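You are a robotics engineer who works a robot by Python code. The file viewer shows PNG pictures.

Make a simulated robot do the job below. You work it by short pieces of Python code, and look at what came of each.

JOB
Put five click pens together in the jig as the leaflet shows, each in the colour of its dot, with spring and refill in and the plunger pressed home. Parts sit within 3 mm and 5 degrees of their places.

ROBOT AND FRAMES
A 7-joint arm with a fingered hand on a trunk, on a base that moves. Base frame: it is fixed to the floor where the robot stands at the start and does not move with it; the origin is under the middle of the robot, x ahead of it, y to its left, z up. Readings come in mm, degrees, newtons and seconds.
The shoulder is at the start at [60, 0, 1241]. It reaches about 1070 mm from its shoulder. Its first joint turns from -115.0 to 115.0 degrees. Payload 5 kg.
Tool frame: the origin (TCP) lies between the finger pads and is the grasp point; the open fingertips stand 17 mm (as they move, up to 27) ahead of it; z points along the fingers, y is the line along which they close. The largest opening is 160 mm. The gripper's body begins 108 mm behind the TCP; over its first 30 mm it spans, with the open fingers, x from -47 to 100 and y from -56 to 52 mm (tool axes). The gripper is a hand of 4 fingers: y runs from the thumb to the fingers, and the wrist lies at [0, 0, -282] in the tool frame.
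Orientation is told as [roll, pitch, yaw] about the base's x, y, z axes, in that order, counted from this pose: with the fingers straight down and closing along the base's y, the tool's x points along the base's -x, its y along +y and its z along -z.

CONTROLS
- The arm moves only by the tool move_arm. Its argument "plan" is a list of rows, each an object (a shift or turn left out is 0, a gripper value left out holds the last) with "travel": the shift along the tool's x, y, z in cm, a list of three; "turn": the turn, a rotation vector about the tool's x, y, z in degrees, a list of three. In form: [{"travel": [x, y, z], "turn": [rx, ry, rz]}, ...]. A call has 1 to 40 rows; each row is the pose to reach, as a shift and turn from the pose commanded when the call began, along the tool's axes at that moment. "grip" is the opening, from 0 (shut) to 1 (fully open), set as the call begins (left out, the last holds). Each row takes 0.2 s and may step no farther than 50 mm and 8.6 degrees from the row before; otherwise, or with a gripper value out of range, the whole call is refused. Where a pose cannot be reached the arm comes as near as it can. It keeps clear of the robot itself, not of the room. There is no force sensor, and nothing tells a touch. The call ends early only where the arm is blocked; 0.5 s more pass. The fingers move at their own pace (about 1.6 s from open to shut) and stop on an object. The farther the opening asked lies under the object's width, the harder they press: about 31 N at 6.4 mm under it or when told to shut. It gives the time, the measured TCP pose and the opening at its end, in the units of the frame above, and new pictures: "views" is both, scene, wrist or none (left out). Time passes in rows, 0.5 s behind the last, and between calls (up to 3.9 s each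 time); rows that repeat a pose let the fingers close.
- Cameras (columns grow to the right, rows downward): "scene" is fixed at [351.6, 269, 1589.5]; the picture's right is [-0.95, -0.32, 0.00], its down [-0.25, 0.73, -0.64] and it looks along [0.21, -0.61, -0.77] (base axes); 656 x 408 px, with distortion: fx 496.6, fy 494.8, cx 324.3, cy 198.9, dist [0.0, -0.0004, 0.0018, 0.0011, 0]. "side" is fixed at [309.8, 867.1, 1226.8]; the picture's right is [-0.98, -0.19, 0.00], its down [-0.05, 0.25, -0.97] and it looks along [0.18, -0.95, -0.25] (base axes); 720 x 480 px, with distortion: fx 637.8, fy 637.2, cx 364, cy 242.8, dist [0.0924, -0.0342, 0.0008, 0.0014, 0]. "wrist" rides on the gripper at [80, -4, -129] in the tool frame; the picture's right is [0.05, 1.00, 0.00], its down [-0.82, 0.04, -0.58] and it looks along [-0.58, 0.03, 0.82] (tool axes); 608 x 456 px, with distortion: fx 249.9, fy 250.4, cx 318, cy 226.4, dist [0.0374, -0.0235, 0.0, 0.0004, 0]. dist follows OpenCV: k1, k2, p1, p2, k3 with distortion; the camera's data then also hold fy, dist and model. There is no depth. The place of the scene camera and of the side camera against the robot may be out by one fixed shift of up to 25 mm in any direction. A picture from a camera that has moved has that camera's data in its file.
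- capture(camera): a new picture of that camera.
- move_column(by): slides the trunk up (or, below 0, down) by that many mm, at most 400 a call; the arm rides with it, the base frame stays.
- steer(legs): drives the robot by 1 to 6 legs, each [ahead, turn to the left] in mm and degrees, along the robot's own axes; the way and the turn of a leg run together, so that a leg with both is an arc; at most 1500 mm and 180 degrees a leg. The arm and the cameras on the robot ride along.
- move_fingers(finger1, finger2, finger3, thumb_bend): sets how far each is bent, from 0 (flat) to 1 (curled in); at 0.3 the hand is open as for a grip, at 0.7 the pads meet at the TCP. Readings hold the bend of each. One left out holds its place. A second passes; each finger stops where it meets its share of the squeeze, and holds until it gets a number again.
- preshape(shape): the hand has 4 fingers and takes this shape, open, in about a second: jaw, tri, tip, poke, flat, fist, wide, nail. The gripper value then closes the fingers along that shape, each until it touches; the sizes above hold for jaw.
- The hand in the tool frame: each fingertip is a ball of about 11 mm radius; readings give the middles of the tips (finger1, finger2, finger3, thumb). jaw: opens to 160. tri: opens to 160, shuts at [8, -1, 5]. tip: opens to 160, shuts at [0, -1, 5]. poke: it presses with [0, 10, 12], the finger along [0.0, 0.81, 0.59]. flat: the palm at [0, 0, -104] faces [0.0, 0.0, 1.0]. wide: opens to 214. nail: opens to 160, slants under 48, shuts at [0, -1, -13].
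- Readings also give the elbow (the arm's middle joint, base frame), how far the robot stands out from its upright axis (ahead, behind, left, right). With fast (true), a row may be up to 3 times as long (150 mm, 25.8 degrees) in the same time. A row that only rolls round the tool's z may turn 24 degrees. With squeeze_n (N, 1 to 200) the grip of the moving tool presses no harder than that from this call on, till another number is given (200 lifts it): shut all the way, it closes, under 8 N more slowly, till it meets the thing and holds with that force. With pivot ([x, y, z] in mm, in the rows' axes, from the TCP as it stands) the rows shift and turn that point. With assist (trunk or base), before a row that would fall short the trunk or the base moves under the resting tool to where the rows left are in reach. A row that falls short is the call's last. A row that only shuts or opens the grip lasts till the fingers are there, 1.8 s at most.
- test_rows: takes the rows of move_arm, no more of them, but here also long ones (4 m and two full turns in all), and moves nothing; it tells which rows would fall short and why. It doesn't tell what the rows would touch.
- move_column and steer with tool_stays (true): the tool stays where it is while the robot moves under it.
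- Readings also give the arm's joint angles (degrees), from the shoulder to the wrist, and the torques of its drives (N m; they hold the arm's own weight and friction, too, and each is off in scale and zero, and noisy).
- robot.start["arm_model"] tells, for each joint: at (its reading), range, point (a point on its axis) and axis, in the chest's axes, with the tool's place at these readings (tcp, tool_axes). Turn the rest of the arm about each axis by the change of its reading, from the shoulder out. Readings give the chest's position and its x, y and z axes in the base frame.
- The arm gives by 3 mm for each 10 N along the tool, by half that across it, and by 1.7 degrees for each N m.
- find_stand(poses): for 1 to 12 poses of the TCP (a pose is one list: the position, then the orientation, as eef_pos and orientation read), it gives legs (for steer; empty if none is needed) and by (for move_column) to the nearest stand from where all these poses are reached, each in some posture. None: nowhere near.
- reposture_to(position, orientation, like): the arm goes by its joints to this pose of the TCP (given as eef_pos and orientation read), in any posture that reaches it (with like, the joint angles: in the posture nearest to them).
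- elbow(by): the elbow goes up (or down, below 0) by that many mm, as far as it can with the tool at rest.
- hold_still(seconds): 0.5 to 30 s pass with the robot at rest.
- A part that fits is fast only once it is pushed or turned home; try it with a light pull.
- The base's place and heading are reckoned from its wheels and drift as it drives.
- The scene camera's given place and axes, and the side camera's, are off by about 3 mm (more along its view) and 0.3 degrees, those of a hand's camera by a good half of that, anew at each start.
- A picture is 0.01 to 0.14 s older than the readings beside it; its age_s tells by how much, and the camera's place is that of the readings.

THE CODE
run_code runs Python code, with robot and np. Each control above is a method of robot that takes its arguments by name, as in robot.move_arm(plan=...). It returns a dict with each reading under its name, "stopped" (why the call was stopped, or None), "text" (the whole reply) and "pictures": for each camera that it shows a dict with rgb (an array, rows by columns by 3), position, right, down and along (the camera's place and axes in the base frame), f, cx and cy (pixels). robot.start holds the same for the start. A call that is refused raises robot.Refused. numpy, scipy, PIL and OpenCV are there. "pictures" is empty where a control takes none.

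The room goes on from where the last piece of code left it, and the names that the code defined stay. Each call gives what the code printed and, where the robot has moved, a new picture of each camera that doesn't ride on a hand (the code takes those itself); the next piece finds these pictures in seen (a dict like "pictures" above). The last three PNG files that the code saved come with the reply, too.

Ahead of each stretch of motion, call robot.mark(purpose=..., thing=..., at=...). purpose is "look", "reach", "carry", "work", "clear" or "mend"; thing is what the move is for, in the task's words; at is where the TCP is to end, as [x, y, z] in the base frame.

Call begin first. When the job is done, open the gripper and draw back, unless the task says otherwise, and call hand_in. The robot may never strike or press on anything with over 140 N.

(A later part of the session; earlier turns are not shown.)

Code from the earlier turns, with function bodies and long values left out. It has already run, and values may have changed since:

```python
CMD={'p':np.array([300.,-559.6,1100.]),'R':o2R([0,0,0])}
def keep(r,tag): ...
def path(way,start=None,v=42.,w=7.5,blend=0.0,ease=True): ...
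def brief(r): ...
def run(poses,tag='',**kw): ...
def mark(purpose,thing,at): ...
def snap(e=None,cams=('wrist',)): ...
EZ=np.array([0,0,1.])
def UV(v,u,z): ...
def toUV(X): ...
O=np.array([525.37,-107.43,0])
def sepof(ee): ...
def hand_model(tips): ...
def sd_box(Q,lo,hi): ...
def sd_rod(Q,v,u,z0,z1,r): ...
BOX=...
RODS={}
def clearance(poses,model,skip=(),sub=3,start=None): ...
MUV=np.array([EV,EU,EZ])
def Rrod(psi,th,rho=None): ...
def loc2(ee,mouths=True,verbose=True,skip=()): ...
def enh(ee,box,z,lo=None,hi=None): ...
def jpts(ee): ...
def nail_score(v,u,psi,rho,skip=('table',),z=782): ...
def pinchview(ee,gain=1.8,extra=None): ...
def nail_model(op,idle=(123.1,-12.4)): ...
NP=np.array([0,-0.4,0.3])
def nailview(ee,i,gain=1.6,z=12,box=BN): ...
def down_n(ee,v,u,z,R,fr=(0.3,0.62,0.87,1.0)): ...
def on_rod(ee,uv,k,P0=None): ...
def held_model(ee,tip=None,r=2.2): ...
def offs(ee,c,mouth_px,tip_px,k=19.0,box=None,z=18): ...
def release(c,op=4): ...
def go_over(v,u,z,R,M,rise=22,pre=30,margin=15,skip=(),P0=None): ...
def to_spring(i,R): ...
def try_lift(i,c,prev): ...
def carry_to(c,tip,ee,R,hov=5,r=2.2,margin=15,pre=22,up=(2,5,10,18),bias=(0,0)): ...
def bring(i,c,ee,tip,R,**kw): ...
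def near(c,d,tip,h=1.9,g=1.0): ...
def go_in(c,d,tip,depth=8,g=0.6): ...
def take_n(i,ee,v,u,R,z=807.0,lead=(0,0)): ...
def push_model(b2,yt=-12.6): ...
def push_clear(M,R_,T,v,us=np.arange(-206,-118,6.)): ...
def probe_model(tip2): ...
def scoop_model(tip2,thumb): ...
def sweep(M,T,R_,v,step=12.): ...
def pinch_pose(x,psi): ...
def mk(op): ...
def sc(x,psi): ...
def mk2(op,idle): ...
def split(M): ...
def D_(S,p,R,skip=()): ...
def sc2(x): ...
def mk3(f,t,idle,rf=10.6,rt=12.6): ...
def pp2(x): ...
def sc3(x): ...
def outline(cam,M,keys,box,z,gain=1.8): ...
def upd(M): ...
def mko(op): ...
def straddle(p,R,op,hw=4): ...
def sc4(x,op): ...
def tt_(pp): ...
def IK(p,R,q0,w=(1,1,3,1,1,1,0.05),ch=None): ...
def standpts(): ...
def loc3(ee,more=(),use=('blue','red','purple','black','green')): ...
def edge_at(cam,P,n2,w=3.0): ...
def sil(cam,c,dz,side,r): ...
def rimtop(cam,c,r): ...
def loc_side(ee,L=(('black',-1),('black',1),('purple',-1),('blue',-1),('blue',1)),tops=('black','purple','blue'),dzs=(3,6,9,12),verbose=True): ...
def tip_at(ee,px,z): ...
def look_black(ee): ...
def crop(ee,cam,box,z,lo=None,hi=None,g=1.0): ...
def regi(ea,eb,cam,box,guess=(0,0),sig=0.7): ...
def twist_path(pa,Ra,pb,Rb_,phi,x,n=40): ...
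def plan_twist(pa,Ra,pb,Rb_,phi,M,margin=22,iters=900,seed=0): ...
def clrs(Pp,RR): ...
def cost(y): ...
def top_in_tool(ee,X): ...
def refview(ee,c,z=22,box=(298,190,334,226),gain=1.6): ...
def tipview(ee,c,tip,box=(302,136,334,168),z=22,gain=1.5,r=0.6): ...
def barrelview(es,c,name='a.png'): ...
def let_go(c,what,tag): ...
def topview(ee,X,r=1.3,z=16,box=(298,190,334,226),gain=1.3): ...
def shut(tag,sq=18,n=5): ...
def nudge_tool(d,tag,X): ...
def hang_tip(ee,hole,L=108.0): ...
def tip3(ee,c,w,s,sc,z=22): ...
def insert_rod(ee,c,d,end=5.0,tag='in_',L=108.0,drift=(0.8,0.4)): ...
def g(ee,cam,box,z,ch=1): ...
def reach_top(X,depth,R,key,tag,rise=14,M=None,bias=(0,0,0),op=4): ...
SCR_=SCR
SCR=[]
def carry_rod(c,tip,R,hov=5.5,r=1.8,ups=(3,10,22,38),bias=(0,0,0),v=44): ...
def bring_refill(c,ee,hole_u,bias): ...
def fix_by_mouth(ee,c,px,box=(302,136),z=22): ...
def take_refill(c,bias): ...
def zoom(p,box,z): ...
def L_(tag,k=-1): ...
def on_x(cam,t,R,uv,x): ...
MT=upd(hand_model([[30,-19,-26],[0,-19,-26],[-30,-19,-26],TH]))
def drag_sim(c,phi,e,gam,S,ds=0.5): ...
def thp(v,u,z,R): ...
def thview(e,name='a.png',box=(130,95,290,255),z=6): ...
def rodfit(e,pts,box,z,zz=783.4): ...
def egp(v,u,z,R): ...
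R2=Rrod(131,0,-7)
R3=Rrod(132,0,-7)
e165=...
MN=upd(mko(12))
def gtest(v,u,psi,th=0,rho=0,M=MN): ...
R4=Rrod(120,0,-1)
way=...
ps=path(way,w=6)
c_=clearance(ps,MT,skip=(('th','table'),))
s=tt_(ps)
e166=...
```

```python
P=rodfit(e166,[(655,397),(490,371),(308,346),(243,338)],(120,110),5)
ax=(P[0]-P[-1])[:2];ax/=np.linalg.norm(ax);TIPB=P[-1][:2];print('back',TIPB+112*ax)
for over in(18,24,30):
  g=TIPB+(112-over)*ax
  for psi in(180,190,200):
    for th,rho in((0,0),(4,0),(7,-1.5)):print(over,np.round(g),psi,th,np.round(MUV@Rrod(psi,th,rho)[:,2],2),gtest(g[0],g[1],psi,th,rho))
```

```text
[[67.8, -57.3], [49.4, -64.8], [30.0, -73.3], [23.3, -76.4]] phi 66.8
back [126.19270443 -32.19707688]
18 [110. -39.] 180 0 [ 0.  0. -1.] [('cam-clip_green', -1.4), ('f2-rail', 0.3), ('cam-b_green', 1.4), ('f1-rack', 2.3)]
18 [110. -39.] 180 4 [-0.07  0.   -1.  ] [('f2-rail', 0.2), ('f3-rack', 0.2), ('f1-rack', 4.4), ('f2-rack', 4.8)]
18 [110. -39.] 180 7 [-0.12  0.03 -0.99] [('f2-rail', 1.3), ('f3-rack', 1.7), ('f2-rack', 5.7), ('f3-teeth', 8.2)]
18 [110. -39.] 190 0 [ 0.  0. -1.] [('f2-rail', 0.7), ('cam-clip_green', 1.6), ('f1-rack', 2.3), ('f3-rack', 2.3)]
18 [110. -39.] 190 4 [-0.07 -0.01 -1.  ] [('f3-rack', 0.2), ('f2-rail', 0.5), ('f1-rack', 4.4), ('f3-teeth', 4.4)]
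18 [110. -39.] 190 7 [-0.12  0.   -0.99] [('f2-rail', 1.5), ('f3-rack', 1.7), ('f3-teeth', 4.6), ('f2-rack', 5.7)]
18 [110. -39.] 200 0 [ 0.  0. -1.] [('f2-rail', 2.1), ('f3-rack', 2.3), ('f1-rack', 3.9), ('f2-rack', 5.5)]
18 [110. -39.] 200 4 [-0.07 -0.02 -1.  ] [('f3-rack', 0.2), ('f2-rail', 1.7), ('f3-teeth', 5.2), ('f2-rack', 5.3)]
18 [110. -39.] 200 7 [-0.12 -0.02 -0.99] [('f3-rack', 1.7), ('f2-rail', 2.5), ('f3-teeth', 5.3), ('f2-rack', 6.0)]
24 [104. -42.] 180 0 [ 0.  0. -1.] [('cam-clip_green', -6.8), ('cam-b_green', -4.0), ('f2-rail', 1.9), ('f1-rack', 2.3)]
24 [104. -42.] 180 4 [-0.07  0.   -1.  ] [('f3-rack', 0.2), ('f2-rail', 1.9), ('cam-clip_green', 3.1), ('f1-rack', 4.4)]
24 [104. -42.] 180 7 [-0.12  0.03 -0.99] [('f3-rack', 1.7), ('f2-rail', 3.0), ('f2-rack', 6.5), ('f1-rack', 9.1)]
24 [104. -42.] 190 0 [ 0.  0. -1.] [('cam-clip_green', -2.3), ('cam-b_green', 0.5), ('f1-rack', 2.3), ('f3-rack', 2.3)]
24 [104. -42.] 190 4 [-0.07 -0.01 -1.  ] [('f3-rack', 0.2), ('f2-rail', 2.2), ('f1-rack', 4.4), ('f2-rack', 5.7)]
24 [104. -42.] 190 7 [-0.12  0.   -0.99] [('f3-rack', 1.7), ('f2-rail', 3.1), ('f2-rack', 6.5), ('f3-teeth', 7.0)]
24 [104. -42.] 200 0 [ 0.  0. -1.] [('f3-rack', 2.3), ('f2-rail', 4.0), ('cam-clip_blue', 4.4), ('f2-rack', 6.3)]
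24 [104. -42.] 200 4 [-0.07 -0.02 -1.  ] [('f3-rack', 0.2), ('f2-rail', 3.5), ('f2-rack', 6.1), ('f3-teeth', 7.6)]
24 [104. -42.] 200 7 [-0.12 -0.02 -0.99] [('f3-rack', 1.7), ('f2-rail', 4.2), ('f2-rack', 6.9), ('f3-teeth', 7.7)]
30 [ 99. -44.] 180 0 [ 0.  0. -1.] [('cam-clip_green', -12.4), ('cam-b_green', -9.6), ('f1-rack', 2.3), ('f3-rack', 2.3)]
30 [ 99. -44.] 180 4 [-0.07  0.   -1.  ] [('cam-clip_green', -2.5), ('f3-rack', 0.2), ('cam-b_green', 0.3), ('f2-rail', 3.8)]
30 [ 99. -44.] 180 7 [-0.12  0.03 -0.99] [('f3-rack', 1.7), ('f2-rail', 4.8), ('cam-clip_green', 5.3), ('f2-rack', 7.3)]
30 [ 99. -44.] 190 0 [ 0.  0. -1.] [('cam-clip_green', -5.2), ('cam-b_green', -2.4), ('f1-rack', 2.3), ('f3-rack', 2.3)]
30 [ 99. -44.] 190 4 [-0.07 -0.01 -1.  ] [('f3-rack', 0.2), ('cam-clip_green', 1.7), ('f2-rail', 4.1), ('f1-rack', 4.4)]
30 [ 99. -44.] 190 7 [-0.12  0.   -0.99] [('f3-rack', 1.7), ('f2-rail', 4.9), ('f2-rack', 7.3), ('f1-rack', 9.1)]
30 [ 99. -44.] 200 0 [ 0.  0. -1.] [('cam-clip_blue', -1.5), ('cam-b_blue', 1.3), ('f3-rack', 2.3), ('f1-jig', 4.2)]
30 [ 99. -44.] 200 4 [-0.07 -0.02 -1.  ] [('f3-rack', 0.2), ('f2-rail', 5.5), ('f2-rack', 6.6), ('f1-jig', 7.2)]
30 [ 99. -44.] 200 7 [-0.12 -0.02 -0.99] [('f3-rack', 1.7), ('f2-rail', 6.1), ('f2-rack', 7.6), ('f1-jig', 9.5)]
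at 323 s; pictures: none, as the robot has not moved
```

```python
G=TIPB+(112-24)*ax
MN=upd(mko(8))
for th,rho in((0,0),(2,-0.5),(3,-0.7),(3,-1.2)):
    for psi in(198,201,204):print(psi,th,rho,gtest(G[0],G[1],psi,th,rho,MN))
RG=Rrod(201,2.5,-0.7)
p_top=UV(G[0]+6,G[1],905)-RG@NP
way=[egp(44,-81,790,R4)+(9,),egp(52,-82,815,Rrod(123,0,-1))+(22,),(UV(112,-45,868),Rrod(155,1,-1),30),(p_top,RG,30)]
ps=path(way,w=8);print(len(ps));c_=clearance(ps,MT,skip=(('th','table'),));s=tt_(ps);print(s)
MO=upd(hand_model([[30,124,-14],[0,91,6],[-30,124,-14],[0,-93,4]]));MO['sw']=np.array([[x,y,z,12] for x in(-30,0,30) for y,z in((91,8),(67,14),(45,15),(20,8))]);clearance([(p_top,RG)],MO,start=(p_top,RG))
if c_>4 and 'every row' in s:
    mark('mend','blue refill',p_top);e167=run(ps,'up_blue',views='wrist')
    r=robot.preshape(shape='nail');e168=keep(r,'nail');brief(r);snap(e168);loc2(e168);crop(e168,'wrist',(0,0,608,456),2,0,255).save('a.png')
```

```text
198 0 0 [('f3-rack', 2.3), ('f1-rack', 4.8), ('f2-rail', 4.8), ('cam-clip_blue', 5.0)]
201 0 0 [('f3-rack', 2.3), ('cam-clip_blue', 4.3), ('f2-rail', 5.4), ('f2-rack', 6.3)]
204 0 0 [('f3-rack', 2.3), ('f1-jig', 3.2), ('cam-clip_blue', 4.7), ('f2-rail', 6.1)]
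198 2 -0.5 [('f3-rack', 2.3), ('f2-rail', 4.9), ('f1-rack', 6.3), ('f2-rack', 6.6)]
201 2 -0.5 [('f3-rack', 2.3), ('f2-rail', 5.5), ('f2-rack', 6.6), ('f3-teeth', 8.2)]
204 2 -0.5 [('f3-rack', 2.3), ('f1-jig', 4.6), ('f2-rail', 6.1), ('f2-rack', 6.7)]
198 3 -0.7 [('f3-rack', 2.2), ('f2-rail', 4.9), ('f2-rack', 6.7), ('f1-rack', 7.0)]
201 3 -0.7 [('f3-rack', 2.2), ('f2-rail', 5.5), ('f2-rack', 6.7), ('f3-teeth', 8.2)]
204 3 -0.7 [('f3-rack', 2.2), ('f1-jig', 5.3), ('f2-rail', 6.1), ('f2-rack', 6.8)]
198 3 -1.2 [('f3-rack', 3.3), ('f2-rail', 5.3), ('f2-rack', 7.0), ('f3-teeth', 7.5)]
201 3 -1.2 [('f3-rack', 3.3), ('f2-rail', 5.8), ('f2-rack', 7.1), ('f3-teeth', 8.3)]
204 3 -1.2 [('f3-rack', 3.3), ('f1-jig', 5.4), ('f2-rail', 6.5), ('f2-rack', 7.2)]
14
  clear: [('disc-jig', 4.0, 0), ('th-jig', 4.5, 0), ('th-clip_blue', 24.4, 1), ('th-b_blue', 24.5, 0), ('disc-clip_blue', 25.0, 1), ('disc-b_blue', 25.6, 0)]
every row is in reach
  clear: [('th-p_blue', 37.7, 0), ('sw-clip_red', 38.8, 0), ('sw-b_red', 41.6, 0), ('f1-clip_red', 47.3, 0), ('f1-b_red', 50.0, 0), ('sw-jig', 53.8, 0)]
at 323 s; pictures: scene, side
```

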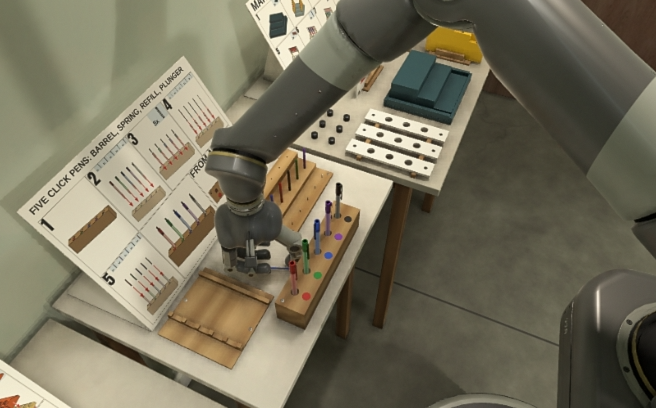

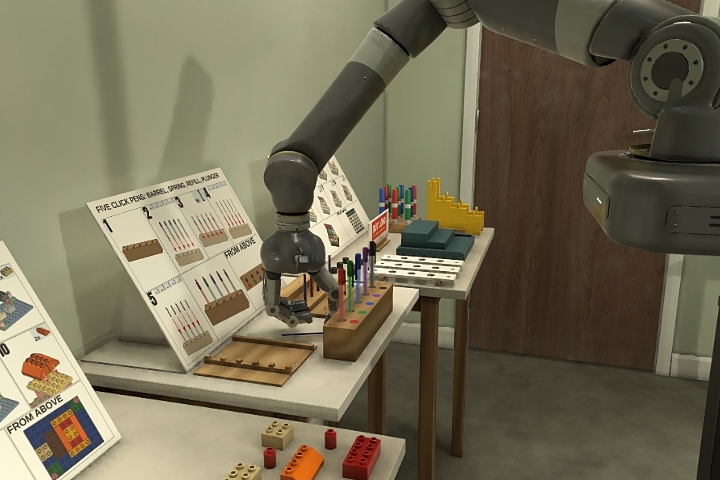

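```python
p_top=UV(G[0]+6,G[1],890)-RG@NP
way=[egp(44,-81,790,R4)+(9,),egp(52,-82,815,Rrod(123,0,-1))+(22,),(UV(112,-45,865),Rrod(155,1,-1),30),(p_top,RG,30)]
ps=path(way,w=8);c_=clearance(ps[1:],MT,skip=(('th','table'),),start=ps[0]);s=tt_(ps);print(s);clearance([(p_top,RG)],MO,start=(p_top,RG))
if c_>4 and 'every row' in s:
    mark('mend','blue refill',p_top);e167=run(ps,'up_blue',views='wrist')
    r=robot.preshape(shape='nail');e168=keep(r,'nail');brief(r);snap(e168);loc2(e168);crop(e168,'wrist',(0,0,608,456),2,0,255).save('a.png')
```

```text
clear: [('disc-jig', 5.3, 0), ('th-jig', 5.8, 0), ('th-clip_blue', 24.4, 0), ('th-b_blue', 25.0, 0), ('disc-clip_blue', 25.0, 0), ('disc-b_blue', 26.1, 0)]
every row is in reach
  clear: [('th-p_blue', 26.9, 0), ('sw-clip_red', 38.8, 0), ('sw-b_red', 41.6, 0), ('sw-jig', 41.8, 0), ('f1-clip_red', 43.7, 0), ('f1-b_red', 46.5, 0)]
t 326.3 pos [632.1, -159.8, 891.6] ori [0.6, 2.2, 15.6] w 48.4 stop None | cmd [ 630.7 -159.5  890.3] dR 0.47
   tips [[30.2, -19.4, -26.7], [0.2, -18.3, -26.2], [-30.0, -17.8, -26.0], [-0.1, -67.0, 1.9]] bend [0.88, 0.88, 0.88, 0.37] q [46.0, 61.6, 45.3, 90.0, -68.8, 63.2, -104.5]
t 327.2 pos [632.2, -159.7, 891.6] ori [0.7, 2.2, 15.4] w 159.2 stop None | cmd [ 630.7 -159.5  890.3] dR 0.34
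   tips [[30.3, 115.0, -7.8], [-0.6, 87.7, 7.0], [-30.2, 116.2, -8.1], [-0.9, -91.9, 5.3]] bend [0.09, 0.31, 0.09, 0.3] q [46.0, 61.6, 45.3, 90.0, -68.8, 63.2, -104.5]
  used ['jig_screw', 'm_red']
  fix [-0.85 -0.65 -0.49] [ 0.08 -0.08  0.03] [] res 3.7 vs cmd [ 0.5 -1.   0.6]
at 327 s; pictures: scene, side, a.png
```

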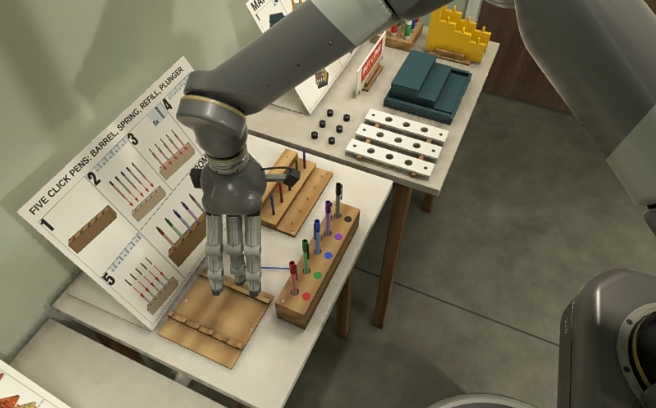

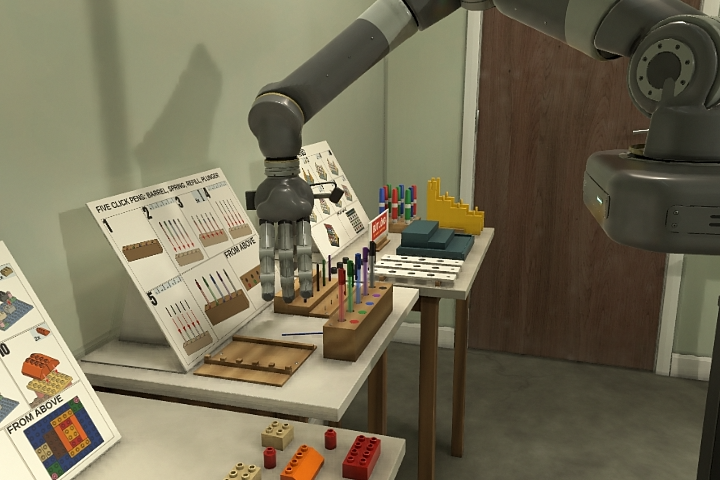

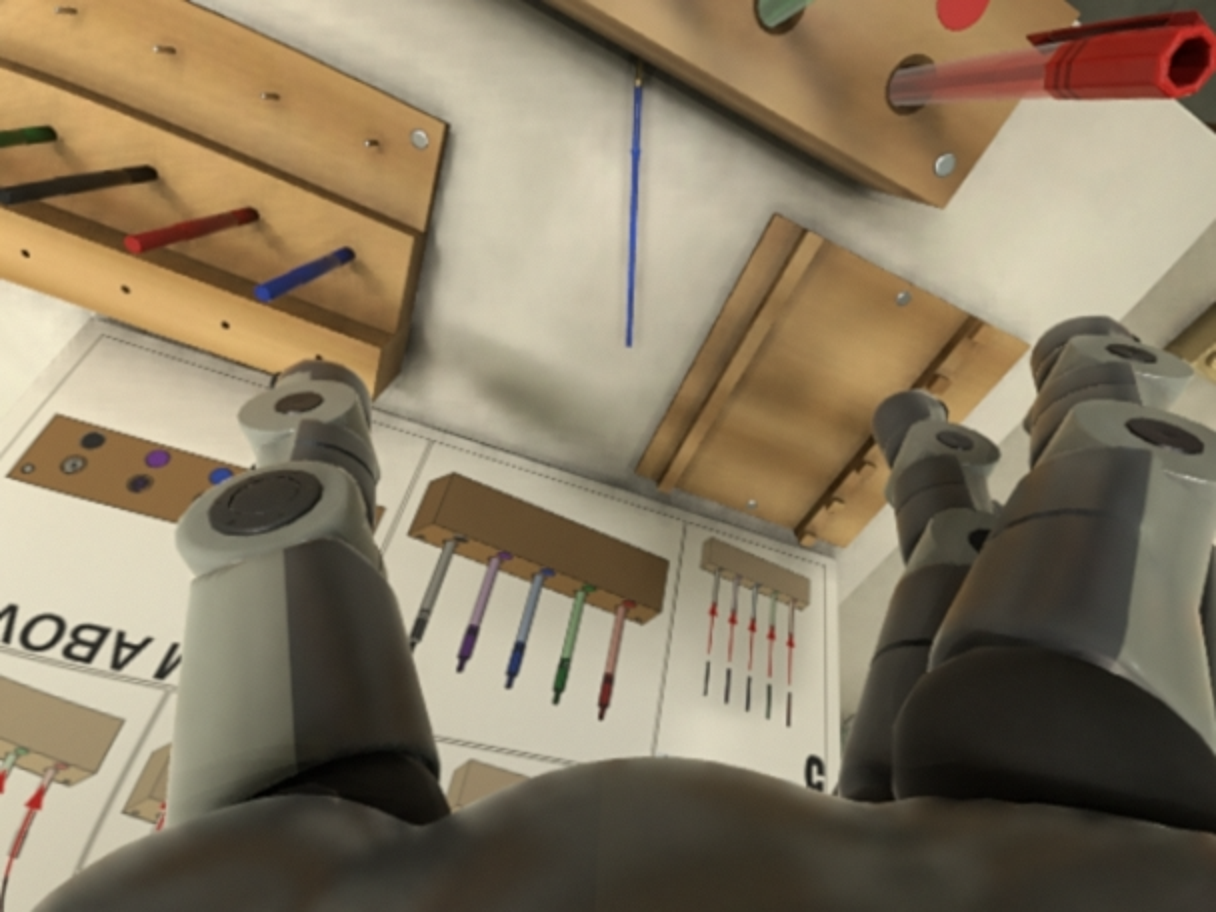

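```python
P=rodfit(e168,[(628.8,347),(635.5,152),(638.5,87)],(0,0),2)
ax=(P[0]-P[-1])[:2];ax/=np.linalg.norm(ax);G=P[0][:2]-24*ax;print(G)
psi=270-np.degrees(np.arctan2(ax[0],ax[1]));print(psi);RG=Rrod(min(psi,202.5),2.5,-0.7);print(gtest(G[0],G[1],min(psi,202.5),2.5,-0.7,MN))
BI=np.array([0.5,-1.0,0.6])
def npp(v,u,z,R):return (UV(v,u,z)-R@NP-MUV.T@BI,R)
way=[npp(G[0]+4,G[1],850,RG)+(8,),npp(G[0]+1,G[1],810,RG)+(14,),npp(G[0],G[1],791,RG)+(9,)]
ps=path(way,w=6);print(len(ps));c_=clearance(ps,MN,skip=(('th','table'),('f2','table')));s=tt_(ps);print(s)
if c_>5 and 'every row' in s:
    mark('mend','blue refill',npp(G[0],G[1],782,RG)[0]);e169=run(ps,'hov_lying',views='wrist',grip=8/160);loc2(e169);t,R=e169['pose'];print('nails',np.round(toUV(t+R@NP),1))
    crop(e169,'wrist',(248,0,388,280),4,0,220).save('a.png')
```

```text
[[126.8, -36.0], [50.2, -66.6], [30.5, -74.1]] phi 68.4
[104.46725687 -44.85013487]
201.58169058913455
[('f3-rack', 2.5), ('f2-rack', 7.3), ('f1-jig', 8.3), ('f2-rail', 8.4)]
12
  clear: [('f1-jig', 8.2, 11), ('cam-clip_blue', 9.8, 11), ('f3-rack', 10.9, 11), ('cam-b_blue', 12.6, 11), ('f2-rail', 12.7, 11), ('f3-teeth', 13.0, 11)]
every row is in reach
t 330.1 pos [624.0, -161.4, 791.0] ori [0.7, 2.3, 16.0] w 13.6 stop None | cmd [ 624.3 -161.1  790.7] dR 0.26
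   tips [[29.8, 124.0, -14.5], [0.1, 12.7, -12.6], [-30.5, 123.8, -14.0], [-0.4, -24.2, -14.5]] bend [0.01, 0.74, 0.01, 0.55] q [43.4, 70.7, 40.3, 86.9, -72.4, 55.6, -100.1]
  used []
  fix [0. 0. 0.] [0. 0. 0.] [] res 0 vs cmd [ 0.2 -0.7  0.7]
nails [104.2 -44.5 791.1]
at 330 s; pictures: scene, side, a.png
```

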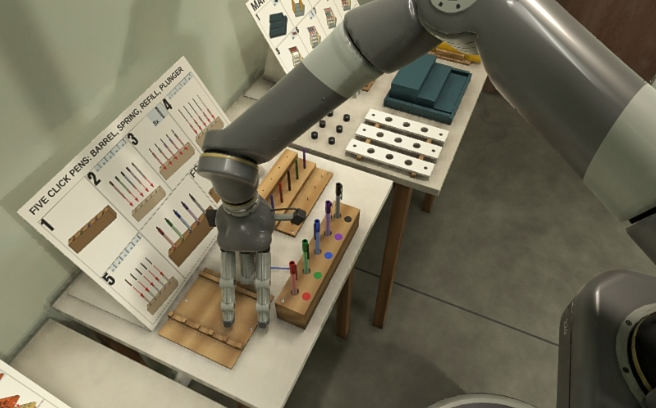

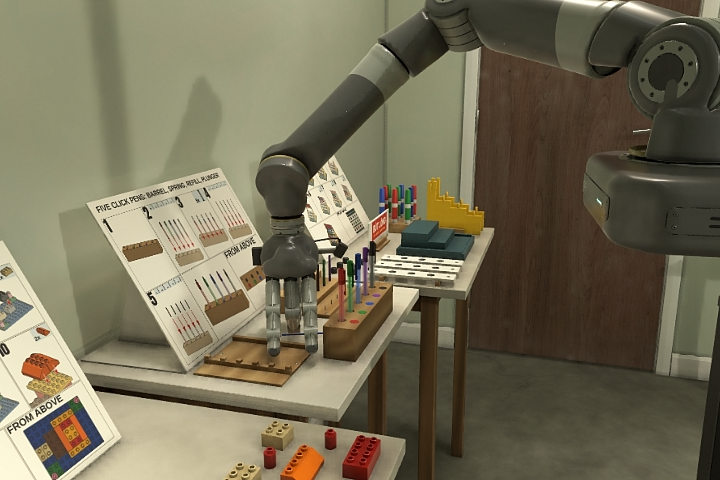

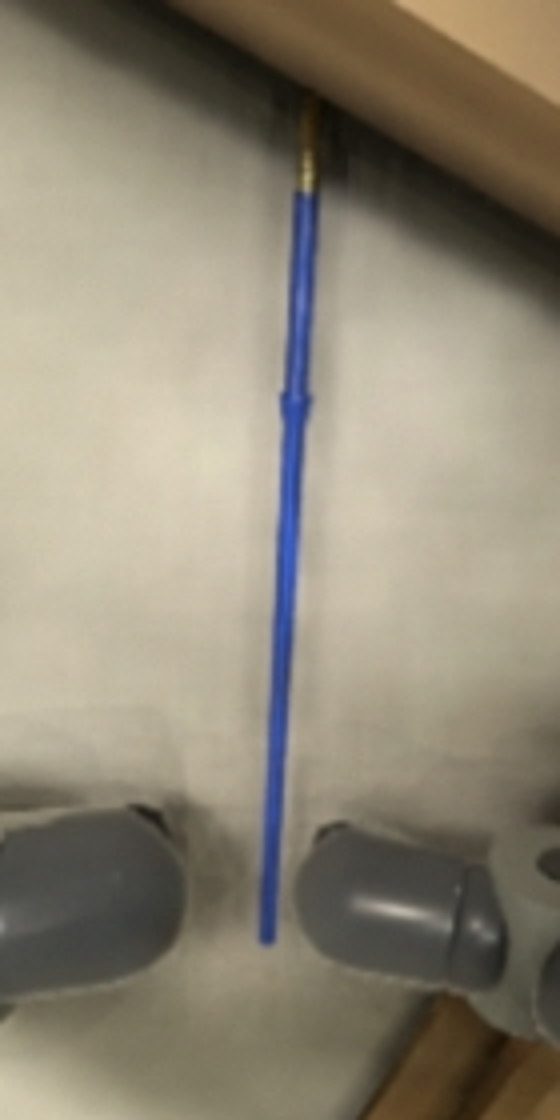

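```python
P=rodfit(e169,[(267,943),(297,404),(307,192)],(248,0),4);t,R=e169['pose']
Q=[R.T@(UV(*p)+[0,0,8]-t)-NP for p in P];print(np.round(Q,1))
f=(0-Q[0][0])/(Q[1][0]-Q[0][0]);dy=Q[0][1]+f*(Q[1][1]-Q[0][1]);print('dy',dy)
p=CMD['p']+R[:,1]*dy;dz=781.6-toUV(t+R@NP)[2]
ps=[(CMD['p']+(p-CMD['p'])*min(1,k*2)+EZ*dz*k,RG) for k in(0.3,0.6,0.82,1.0,1.0)]
e170=run(ps,'stand_lying',views='wrist');loc2(e170);t,R=e170['pose'];print('nails',np.round(toUV(t+R@NP),1))
crop(e170,'wrist',(258,150,378,260),9,0,200,0.8).save('a.png')
```

```text
[[125.3, -35.7], [49.2, -65.7], [29.6, -73.7]] phi 68.3
[[-22.8   0.4  -1.2]
 [ 58.9   0.6   2. ]
 [ 80.    0.5   2.9]]
dy 0.4879985948912129
t 331.6 pos [624.3, -161.3, 781.6] ori [0.8, 2.3, 16.1] w 8.2 stop None | cmd [ 624.2 -160.6  781.2] dR 0.35
   tips [[29.4, 121.6, -11.4], [0.2, 13.9, -11.8], [-30.5, 125.4, -15.2], [0.0, -17.2, -14.3]] bend [0.04, 0.73, 0.01, 0.59] q [42.9, 71.7, 39.8, 86.4, -72.6, 54.9, -99.6]
  used []
  fix [0. 0. 0.] [0. 0. 0.] [] res 0 vs cmd [ 0.3 -0.2  0.6]
nails [104.1 -43.6 781.5]
at 332 s; pictures: scene, side, a.png
```

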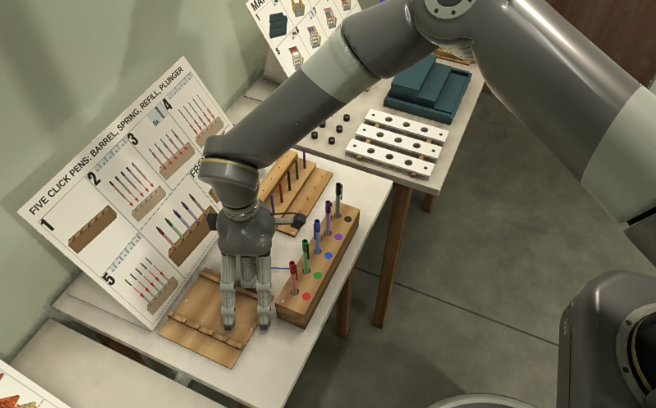

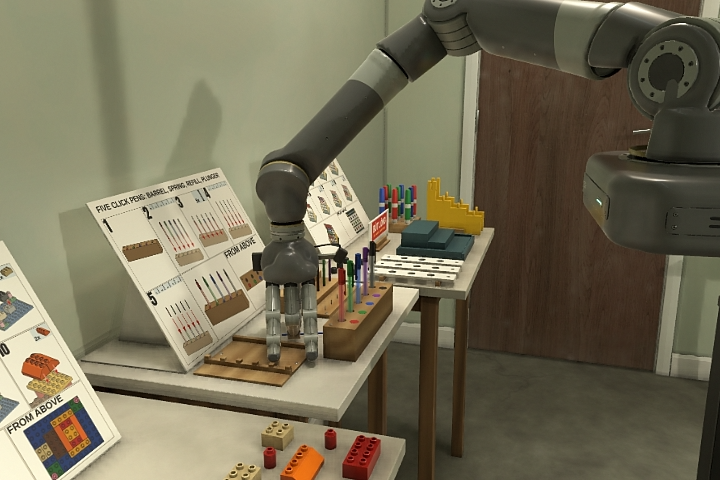

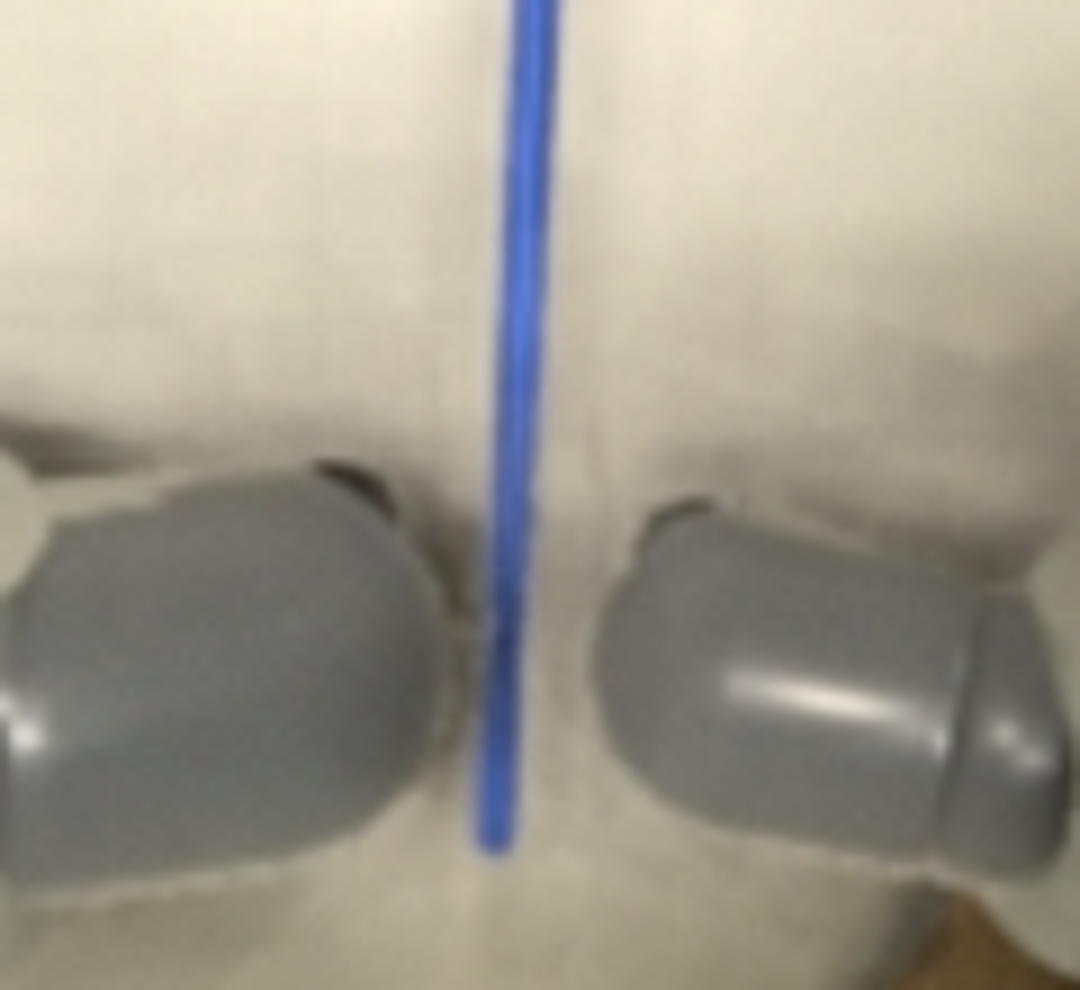

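```python
ps=[(CMD['p']-EZ*0.8,RG)]*5
e171=run(ps,'close_lying',views='wrist',grip=0,squeeze_n=18);loc2(e171);t,R=e171['pose'];print('nails',np.round(toUV(t+R@NP),1),'sep',sepof(e171))
crop(e171,'wrist',(258,150,378,260),9,0,200,0.8).save('a.png');crop(e171,'wrist',(248,0,388,280),4,0,220).save('b.png')
```

```text
t 333.3 pos [625.8, -157.1, 783.8] ori [1.8, 2.0, 16.0] w 0.1 stop None | cmd [ 624.2 -160.6  780.4] dR 1.21
   tips [[30.1, 107.2, -1.8], [-0.1, 7.4, -13.1], [-30.1, 116.2, -8.1], [-0.8, -9.2, -15.4]] bend [0.16, 0.76, 0.09, 0.86] q [43.5, 72.0, 40.4, 86.1, -71.9, 55.3, -100.9]
  used []
  fix [0. 0. 0.] [0. 0. 0.] [] res 0 vs cmd [0.2 2.8 2.9]
nails [104.  -40.6 783. ] sep 16.773192898193237
at 333 s; pictures: scene, side, a.png, b.png
```

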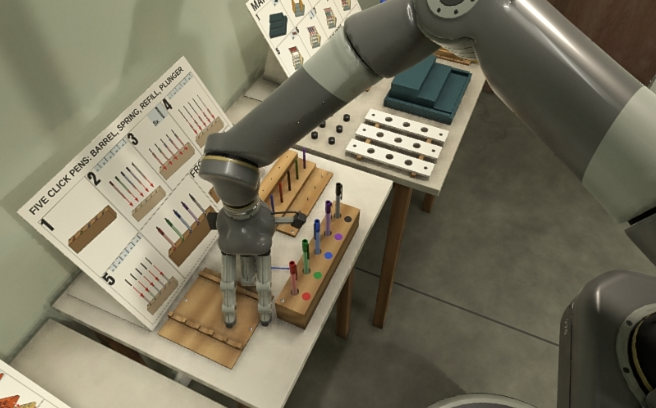

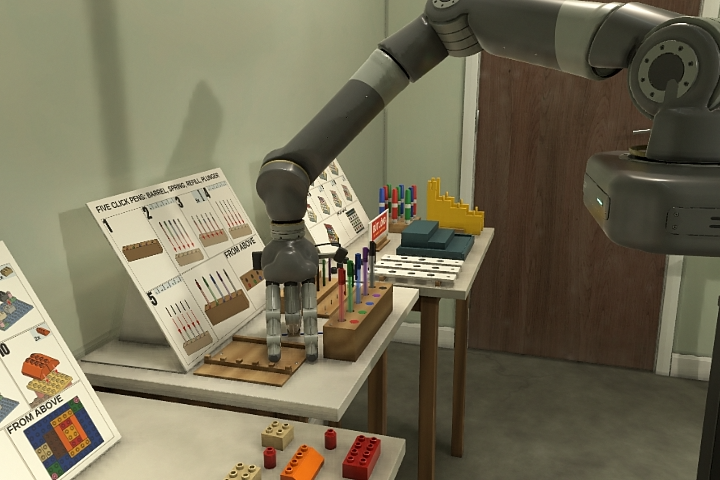

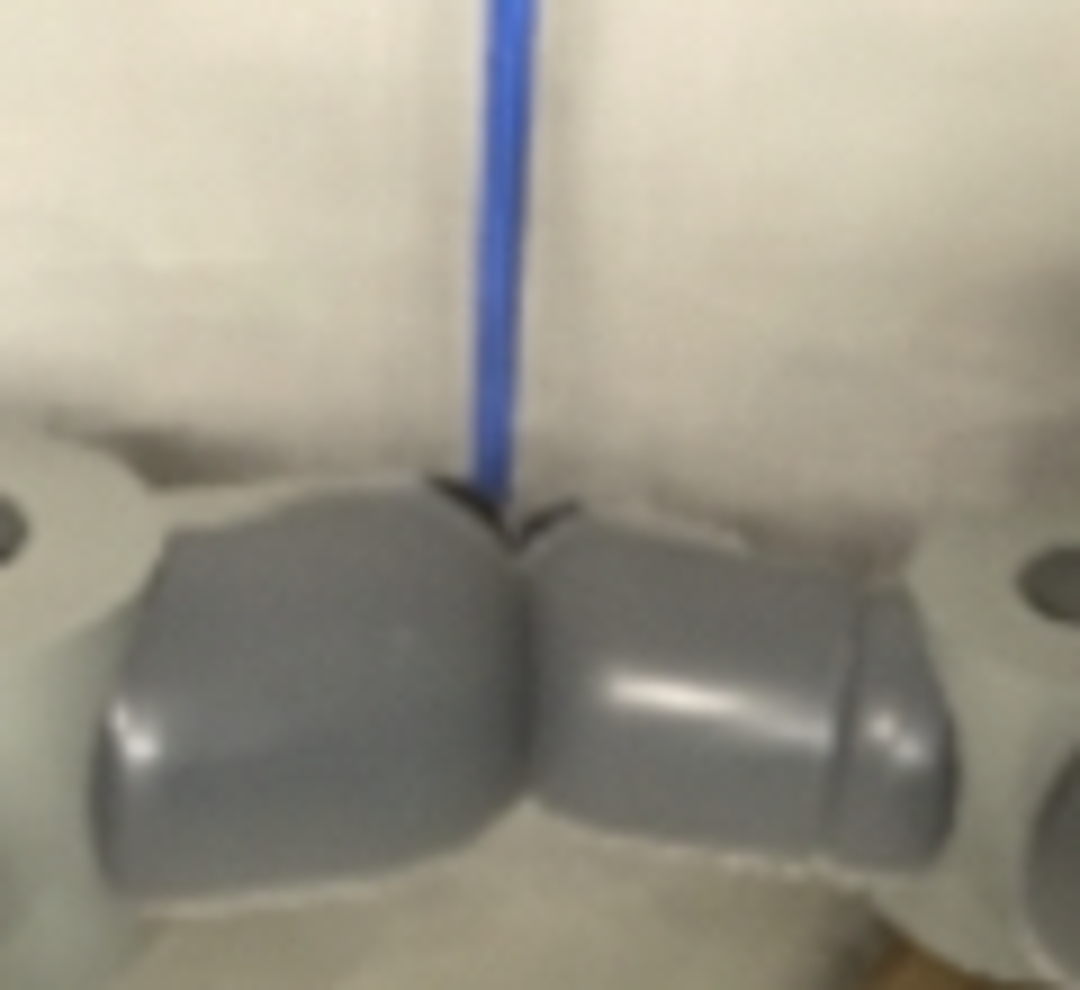

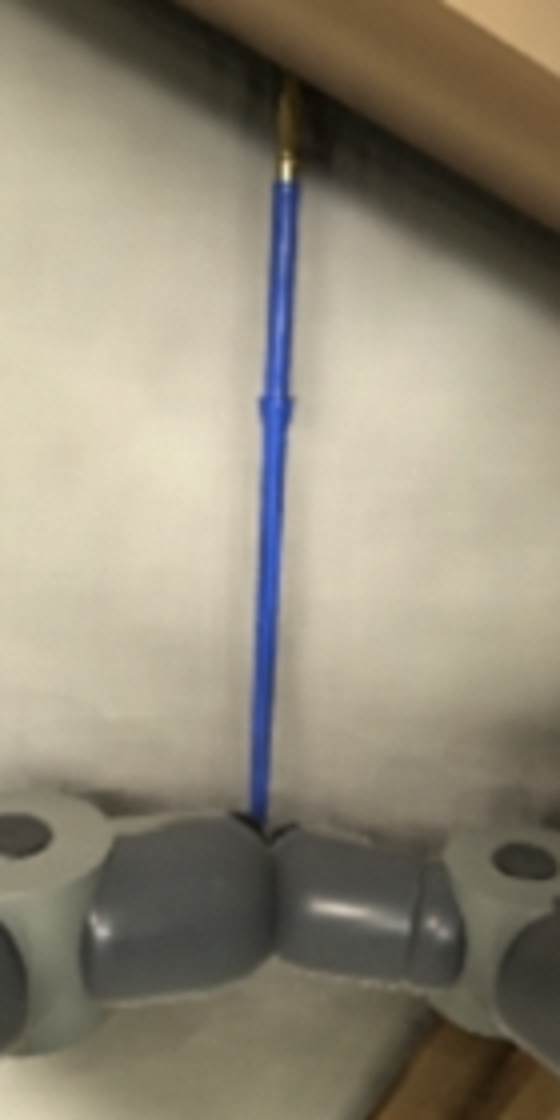

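```python
RG2=Rrod(201.6,2.0,-4.6);print(gtest(G[0],G[1],201.6,2.0,-4.6,upd(mko(6))))
c0=CMD['p']+CMD['R']@NP
ps=path([(c0+EZ*4-RG@NP,RG,2.5),(c0+EZ*7-RG2@NP,RG2,2.5)],w=2.2);print(len(ps))
mark('mend','blue refill',ps[-1][0]);e172=run(ps,'open_lying',views='wrist',grip=6/160);loc2(e172);t,R=e172['pose'];print('nails',np.round(toUV(t+R@NP),1))
crop(e172,'wrist',(248,0,388,280),4,0,220).save('a.png')
```

```text
[('f1-jig', 8.1), ('cam-clip_blue', 8.9), ('f2-rack', 10.3), ('f3-rack', 11.1)]
5
t 334.8 pos [624.7, -160.7, 788.6] ori [4.5, 1.8, 16.2] w 6.0 stop None | cmd [ 624.2 -160.6  787.5] dR 0.42
   tips [[29.8, 123.6, -14.0], [-0.5, 13.8, -11.9], [-30.1, 124.8, -15.1], [0.6, -14.1, -14.4]] bend [0.02, 0.73, 0.01, 0.86] q [45.4, 72.7, 41.9, 84.8, -69.5, 57.0, -105.5]
  used []
  fix [0. 0. 0.] [0. 0. 0.] [] res 0 vs cmd [-0.1 -1.1  1. ]
nails [103.7 -44.5 788.1]
at 335 s; pictures: scene, side, a.png
```

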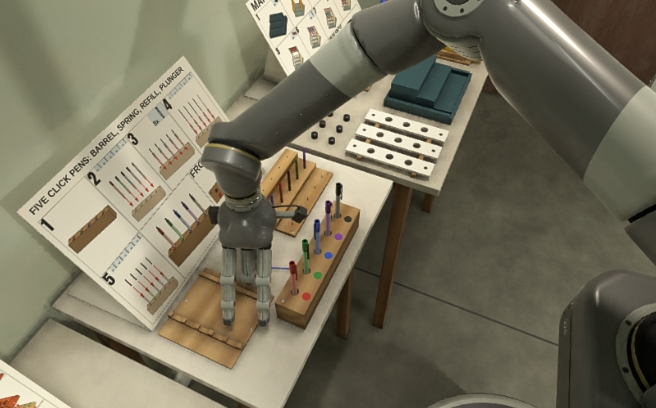

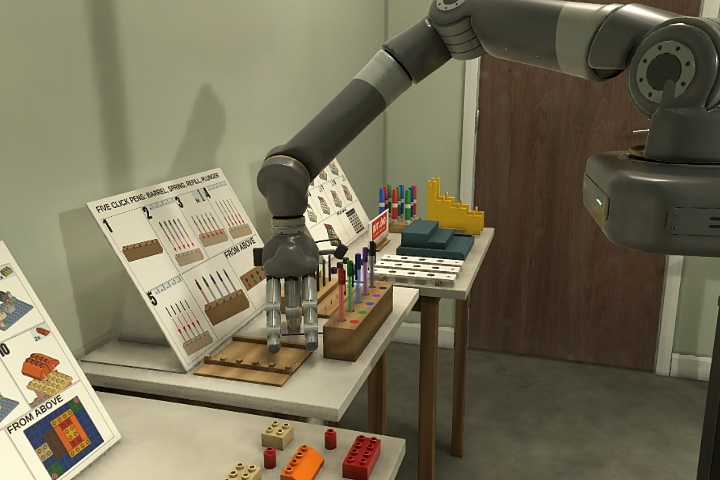

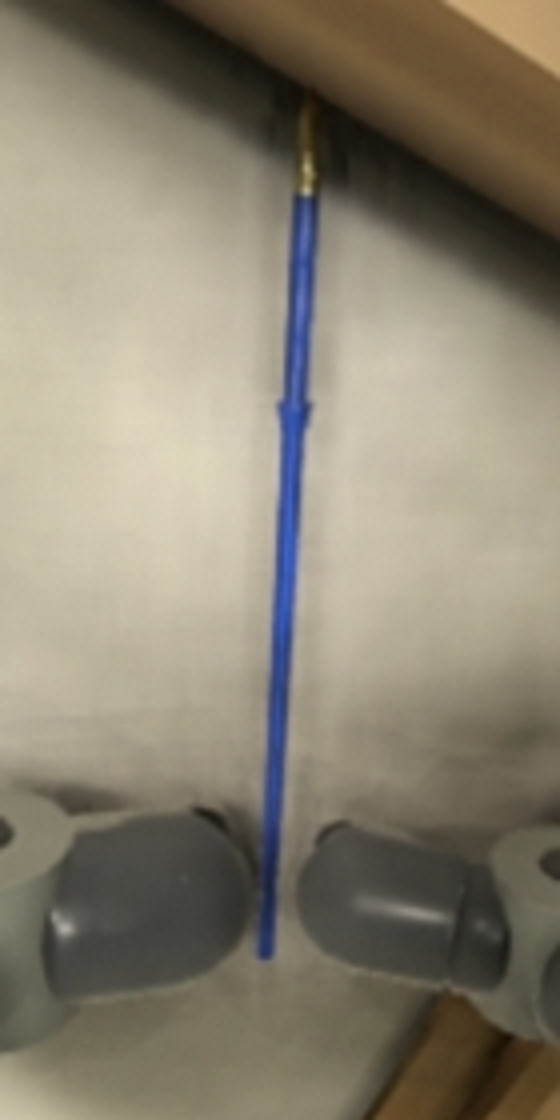

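```python
P=rodfit(e172,[(265,957),(295,409),(306,194)],(248,0),4);t,R=e172['pose']
Q=[R.T@(UV(*p)+[0,0,5]-t)-NP for p in P];print(np.round(Q,1))
f=(0-Q[0][0])/(Q[1][0]-Q[0][0]);dy=Q[0][1]+f*(Q[1][1]-Q[0][1]);print('dy',dy)
hy=R[:,1]*[1,1,0];dz=779.4-toUV(t+R@NP)[2];p0=CMD['p'].copy()
ps=[(p0+hy*(dy-0.3)*min(1,k*2)+EZ*dz*k,RG2) for k in(0.35,0.65,0.85,1.0)]
e173=run(ps,'stand_lying',views='wrist');loc2(e173);t,R=e173['pose'];print('nails',np.round(toUV(t+R@NP),1),np.round(e173['joint torques'],1),np.round(e172['joint torques'],1))
crop(e173,'wrist',(258,150,378,260),9,0,200,0.8).save('a.png');snap(e173,('side',));crop(e173,'side',(255,290,335,370),10,0,220).save('b.png')
```

```text
[[125.7, -35.2], [49.0, -65.7], [29.5, -73.6]] phi 68.3
[[-23.8   0.5  -1. ]
 [ 58.7   0.6   1.6]
 [ 79.7   0.6   2.3]]
dy 0.5122976127077687
t 335.9 pos [624.1, -161.2, 779.3] ori [4.5, 1.8, 16.3] w 6.4 stop None | cmd [ 624.1 -160.4  778.8] dR 0.51
   tips [[29.8, 123.6, -14.0], [-0.5, 13.8, -11.9], [-30.1, 124.8, -15.1], [0.6, -14.1, -14.4]] bend [0.02, 0.73, 0.01, 0.86] q [44.9, 73.6, 41.5, 84.2, -69.7, 56.4, -105.3]
  used []
  fix [0. 0. 0.] [0. 0. 0.] [] res 0 vs cmd [ 0.1 -0.1  1.2]
nails [103.8 -43.3 779.6] [ -0.1 -21.5   6.3  -7.7   0.4   0.1   0.1] [  0.6 -21.7   7.9  -8.    0.4  -0.1   0. ]
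at 336 s; pictures: scene, side, a.png, b.png
```

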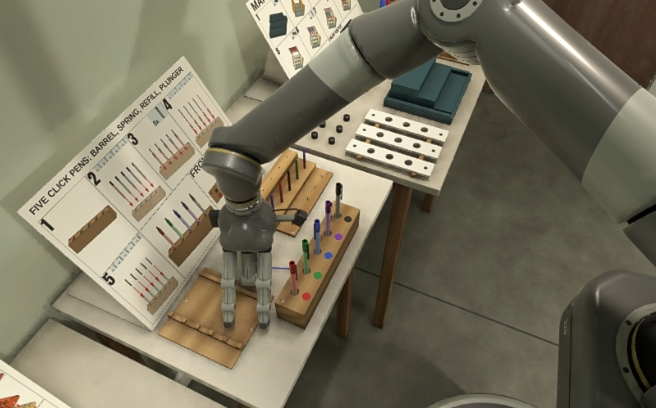

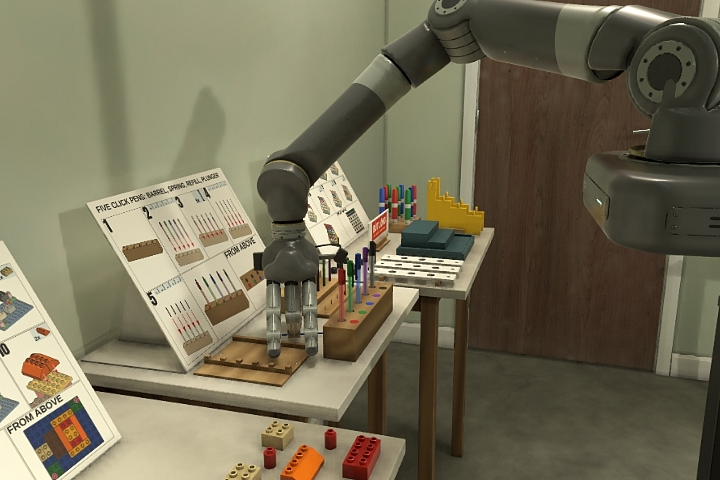

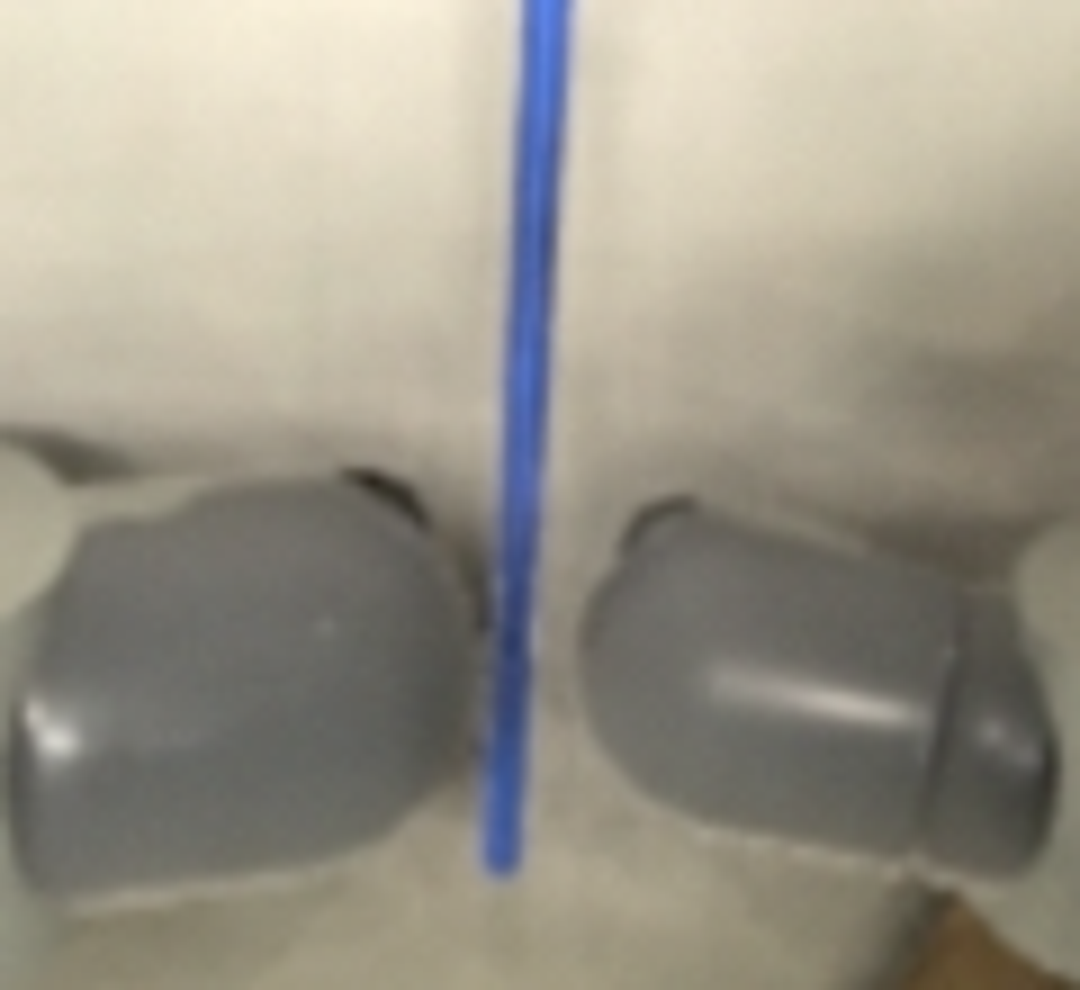

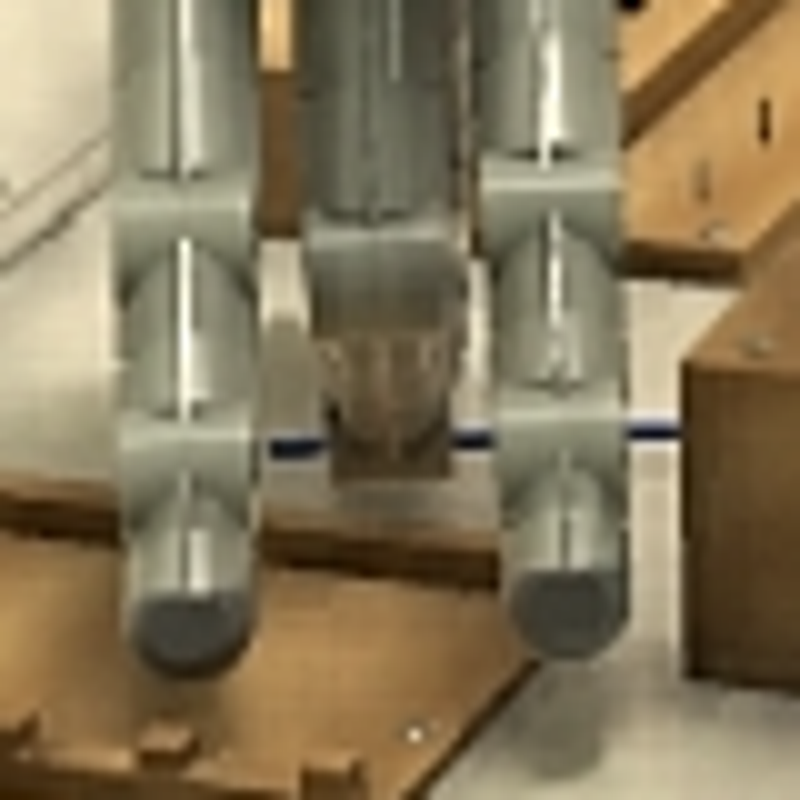

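```python
for e in (e170,e172,e173):
    e.pop('pose',None);SCR[:]=SCR_;loc3(e);SCR[:]=[];t,R=e['pose'];print('nails',np.round(toUV(t+R@NP),1))
crop(e173,'wrist',(0,0,608,456),2,0,255).save('a.png')
```

```text
  fix [ 0.24 -0.1   0.14] [-0.    0.    0.01] [] res 0.1 vs cmd [ 0.5 -0.3  0.7]
  used ['s0']
nails [104.3 -43.7 781.7]
  fix [ 0.37 -0.02  0.12] [-0.    0.    0.01] [] res 0.1 vs cmd [ 0.3 -1.1  1.1]
  used ['s0']
nails [104.1 -44.5 788.2]
  fix [ 0.31 -0.17  0.19] [-0.01  0.    0.01] [] res 0.1 vs cmd [ 0.4 -0.3  1.4]
  used ['s0']
nails [104.1 -43.5 779.8]
at 336 s; pictures: a.png
```

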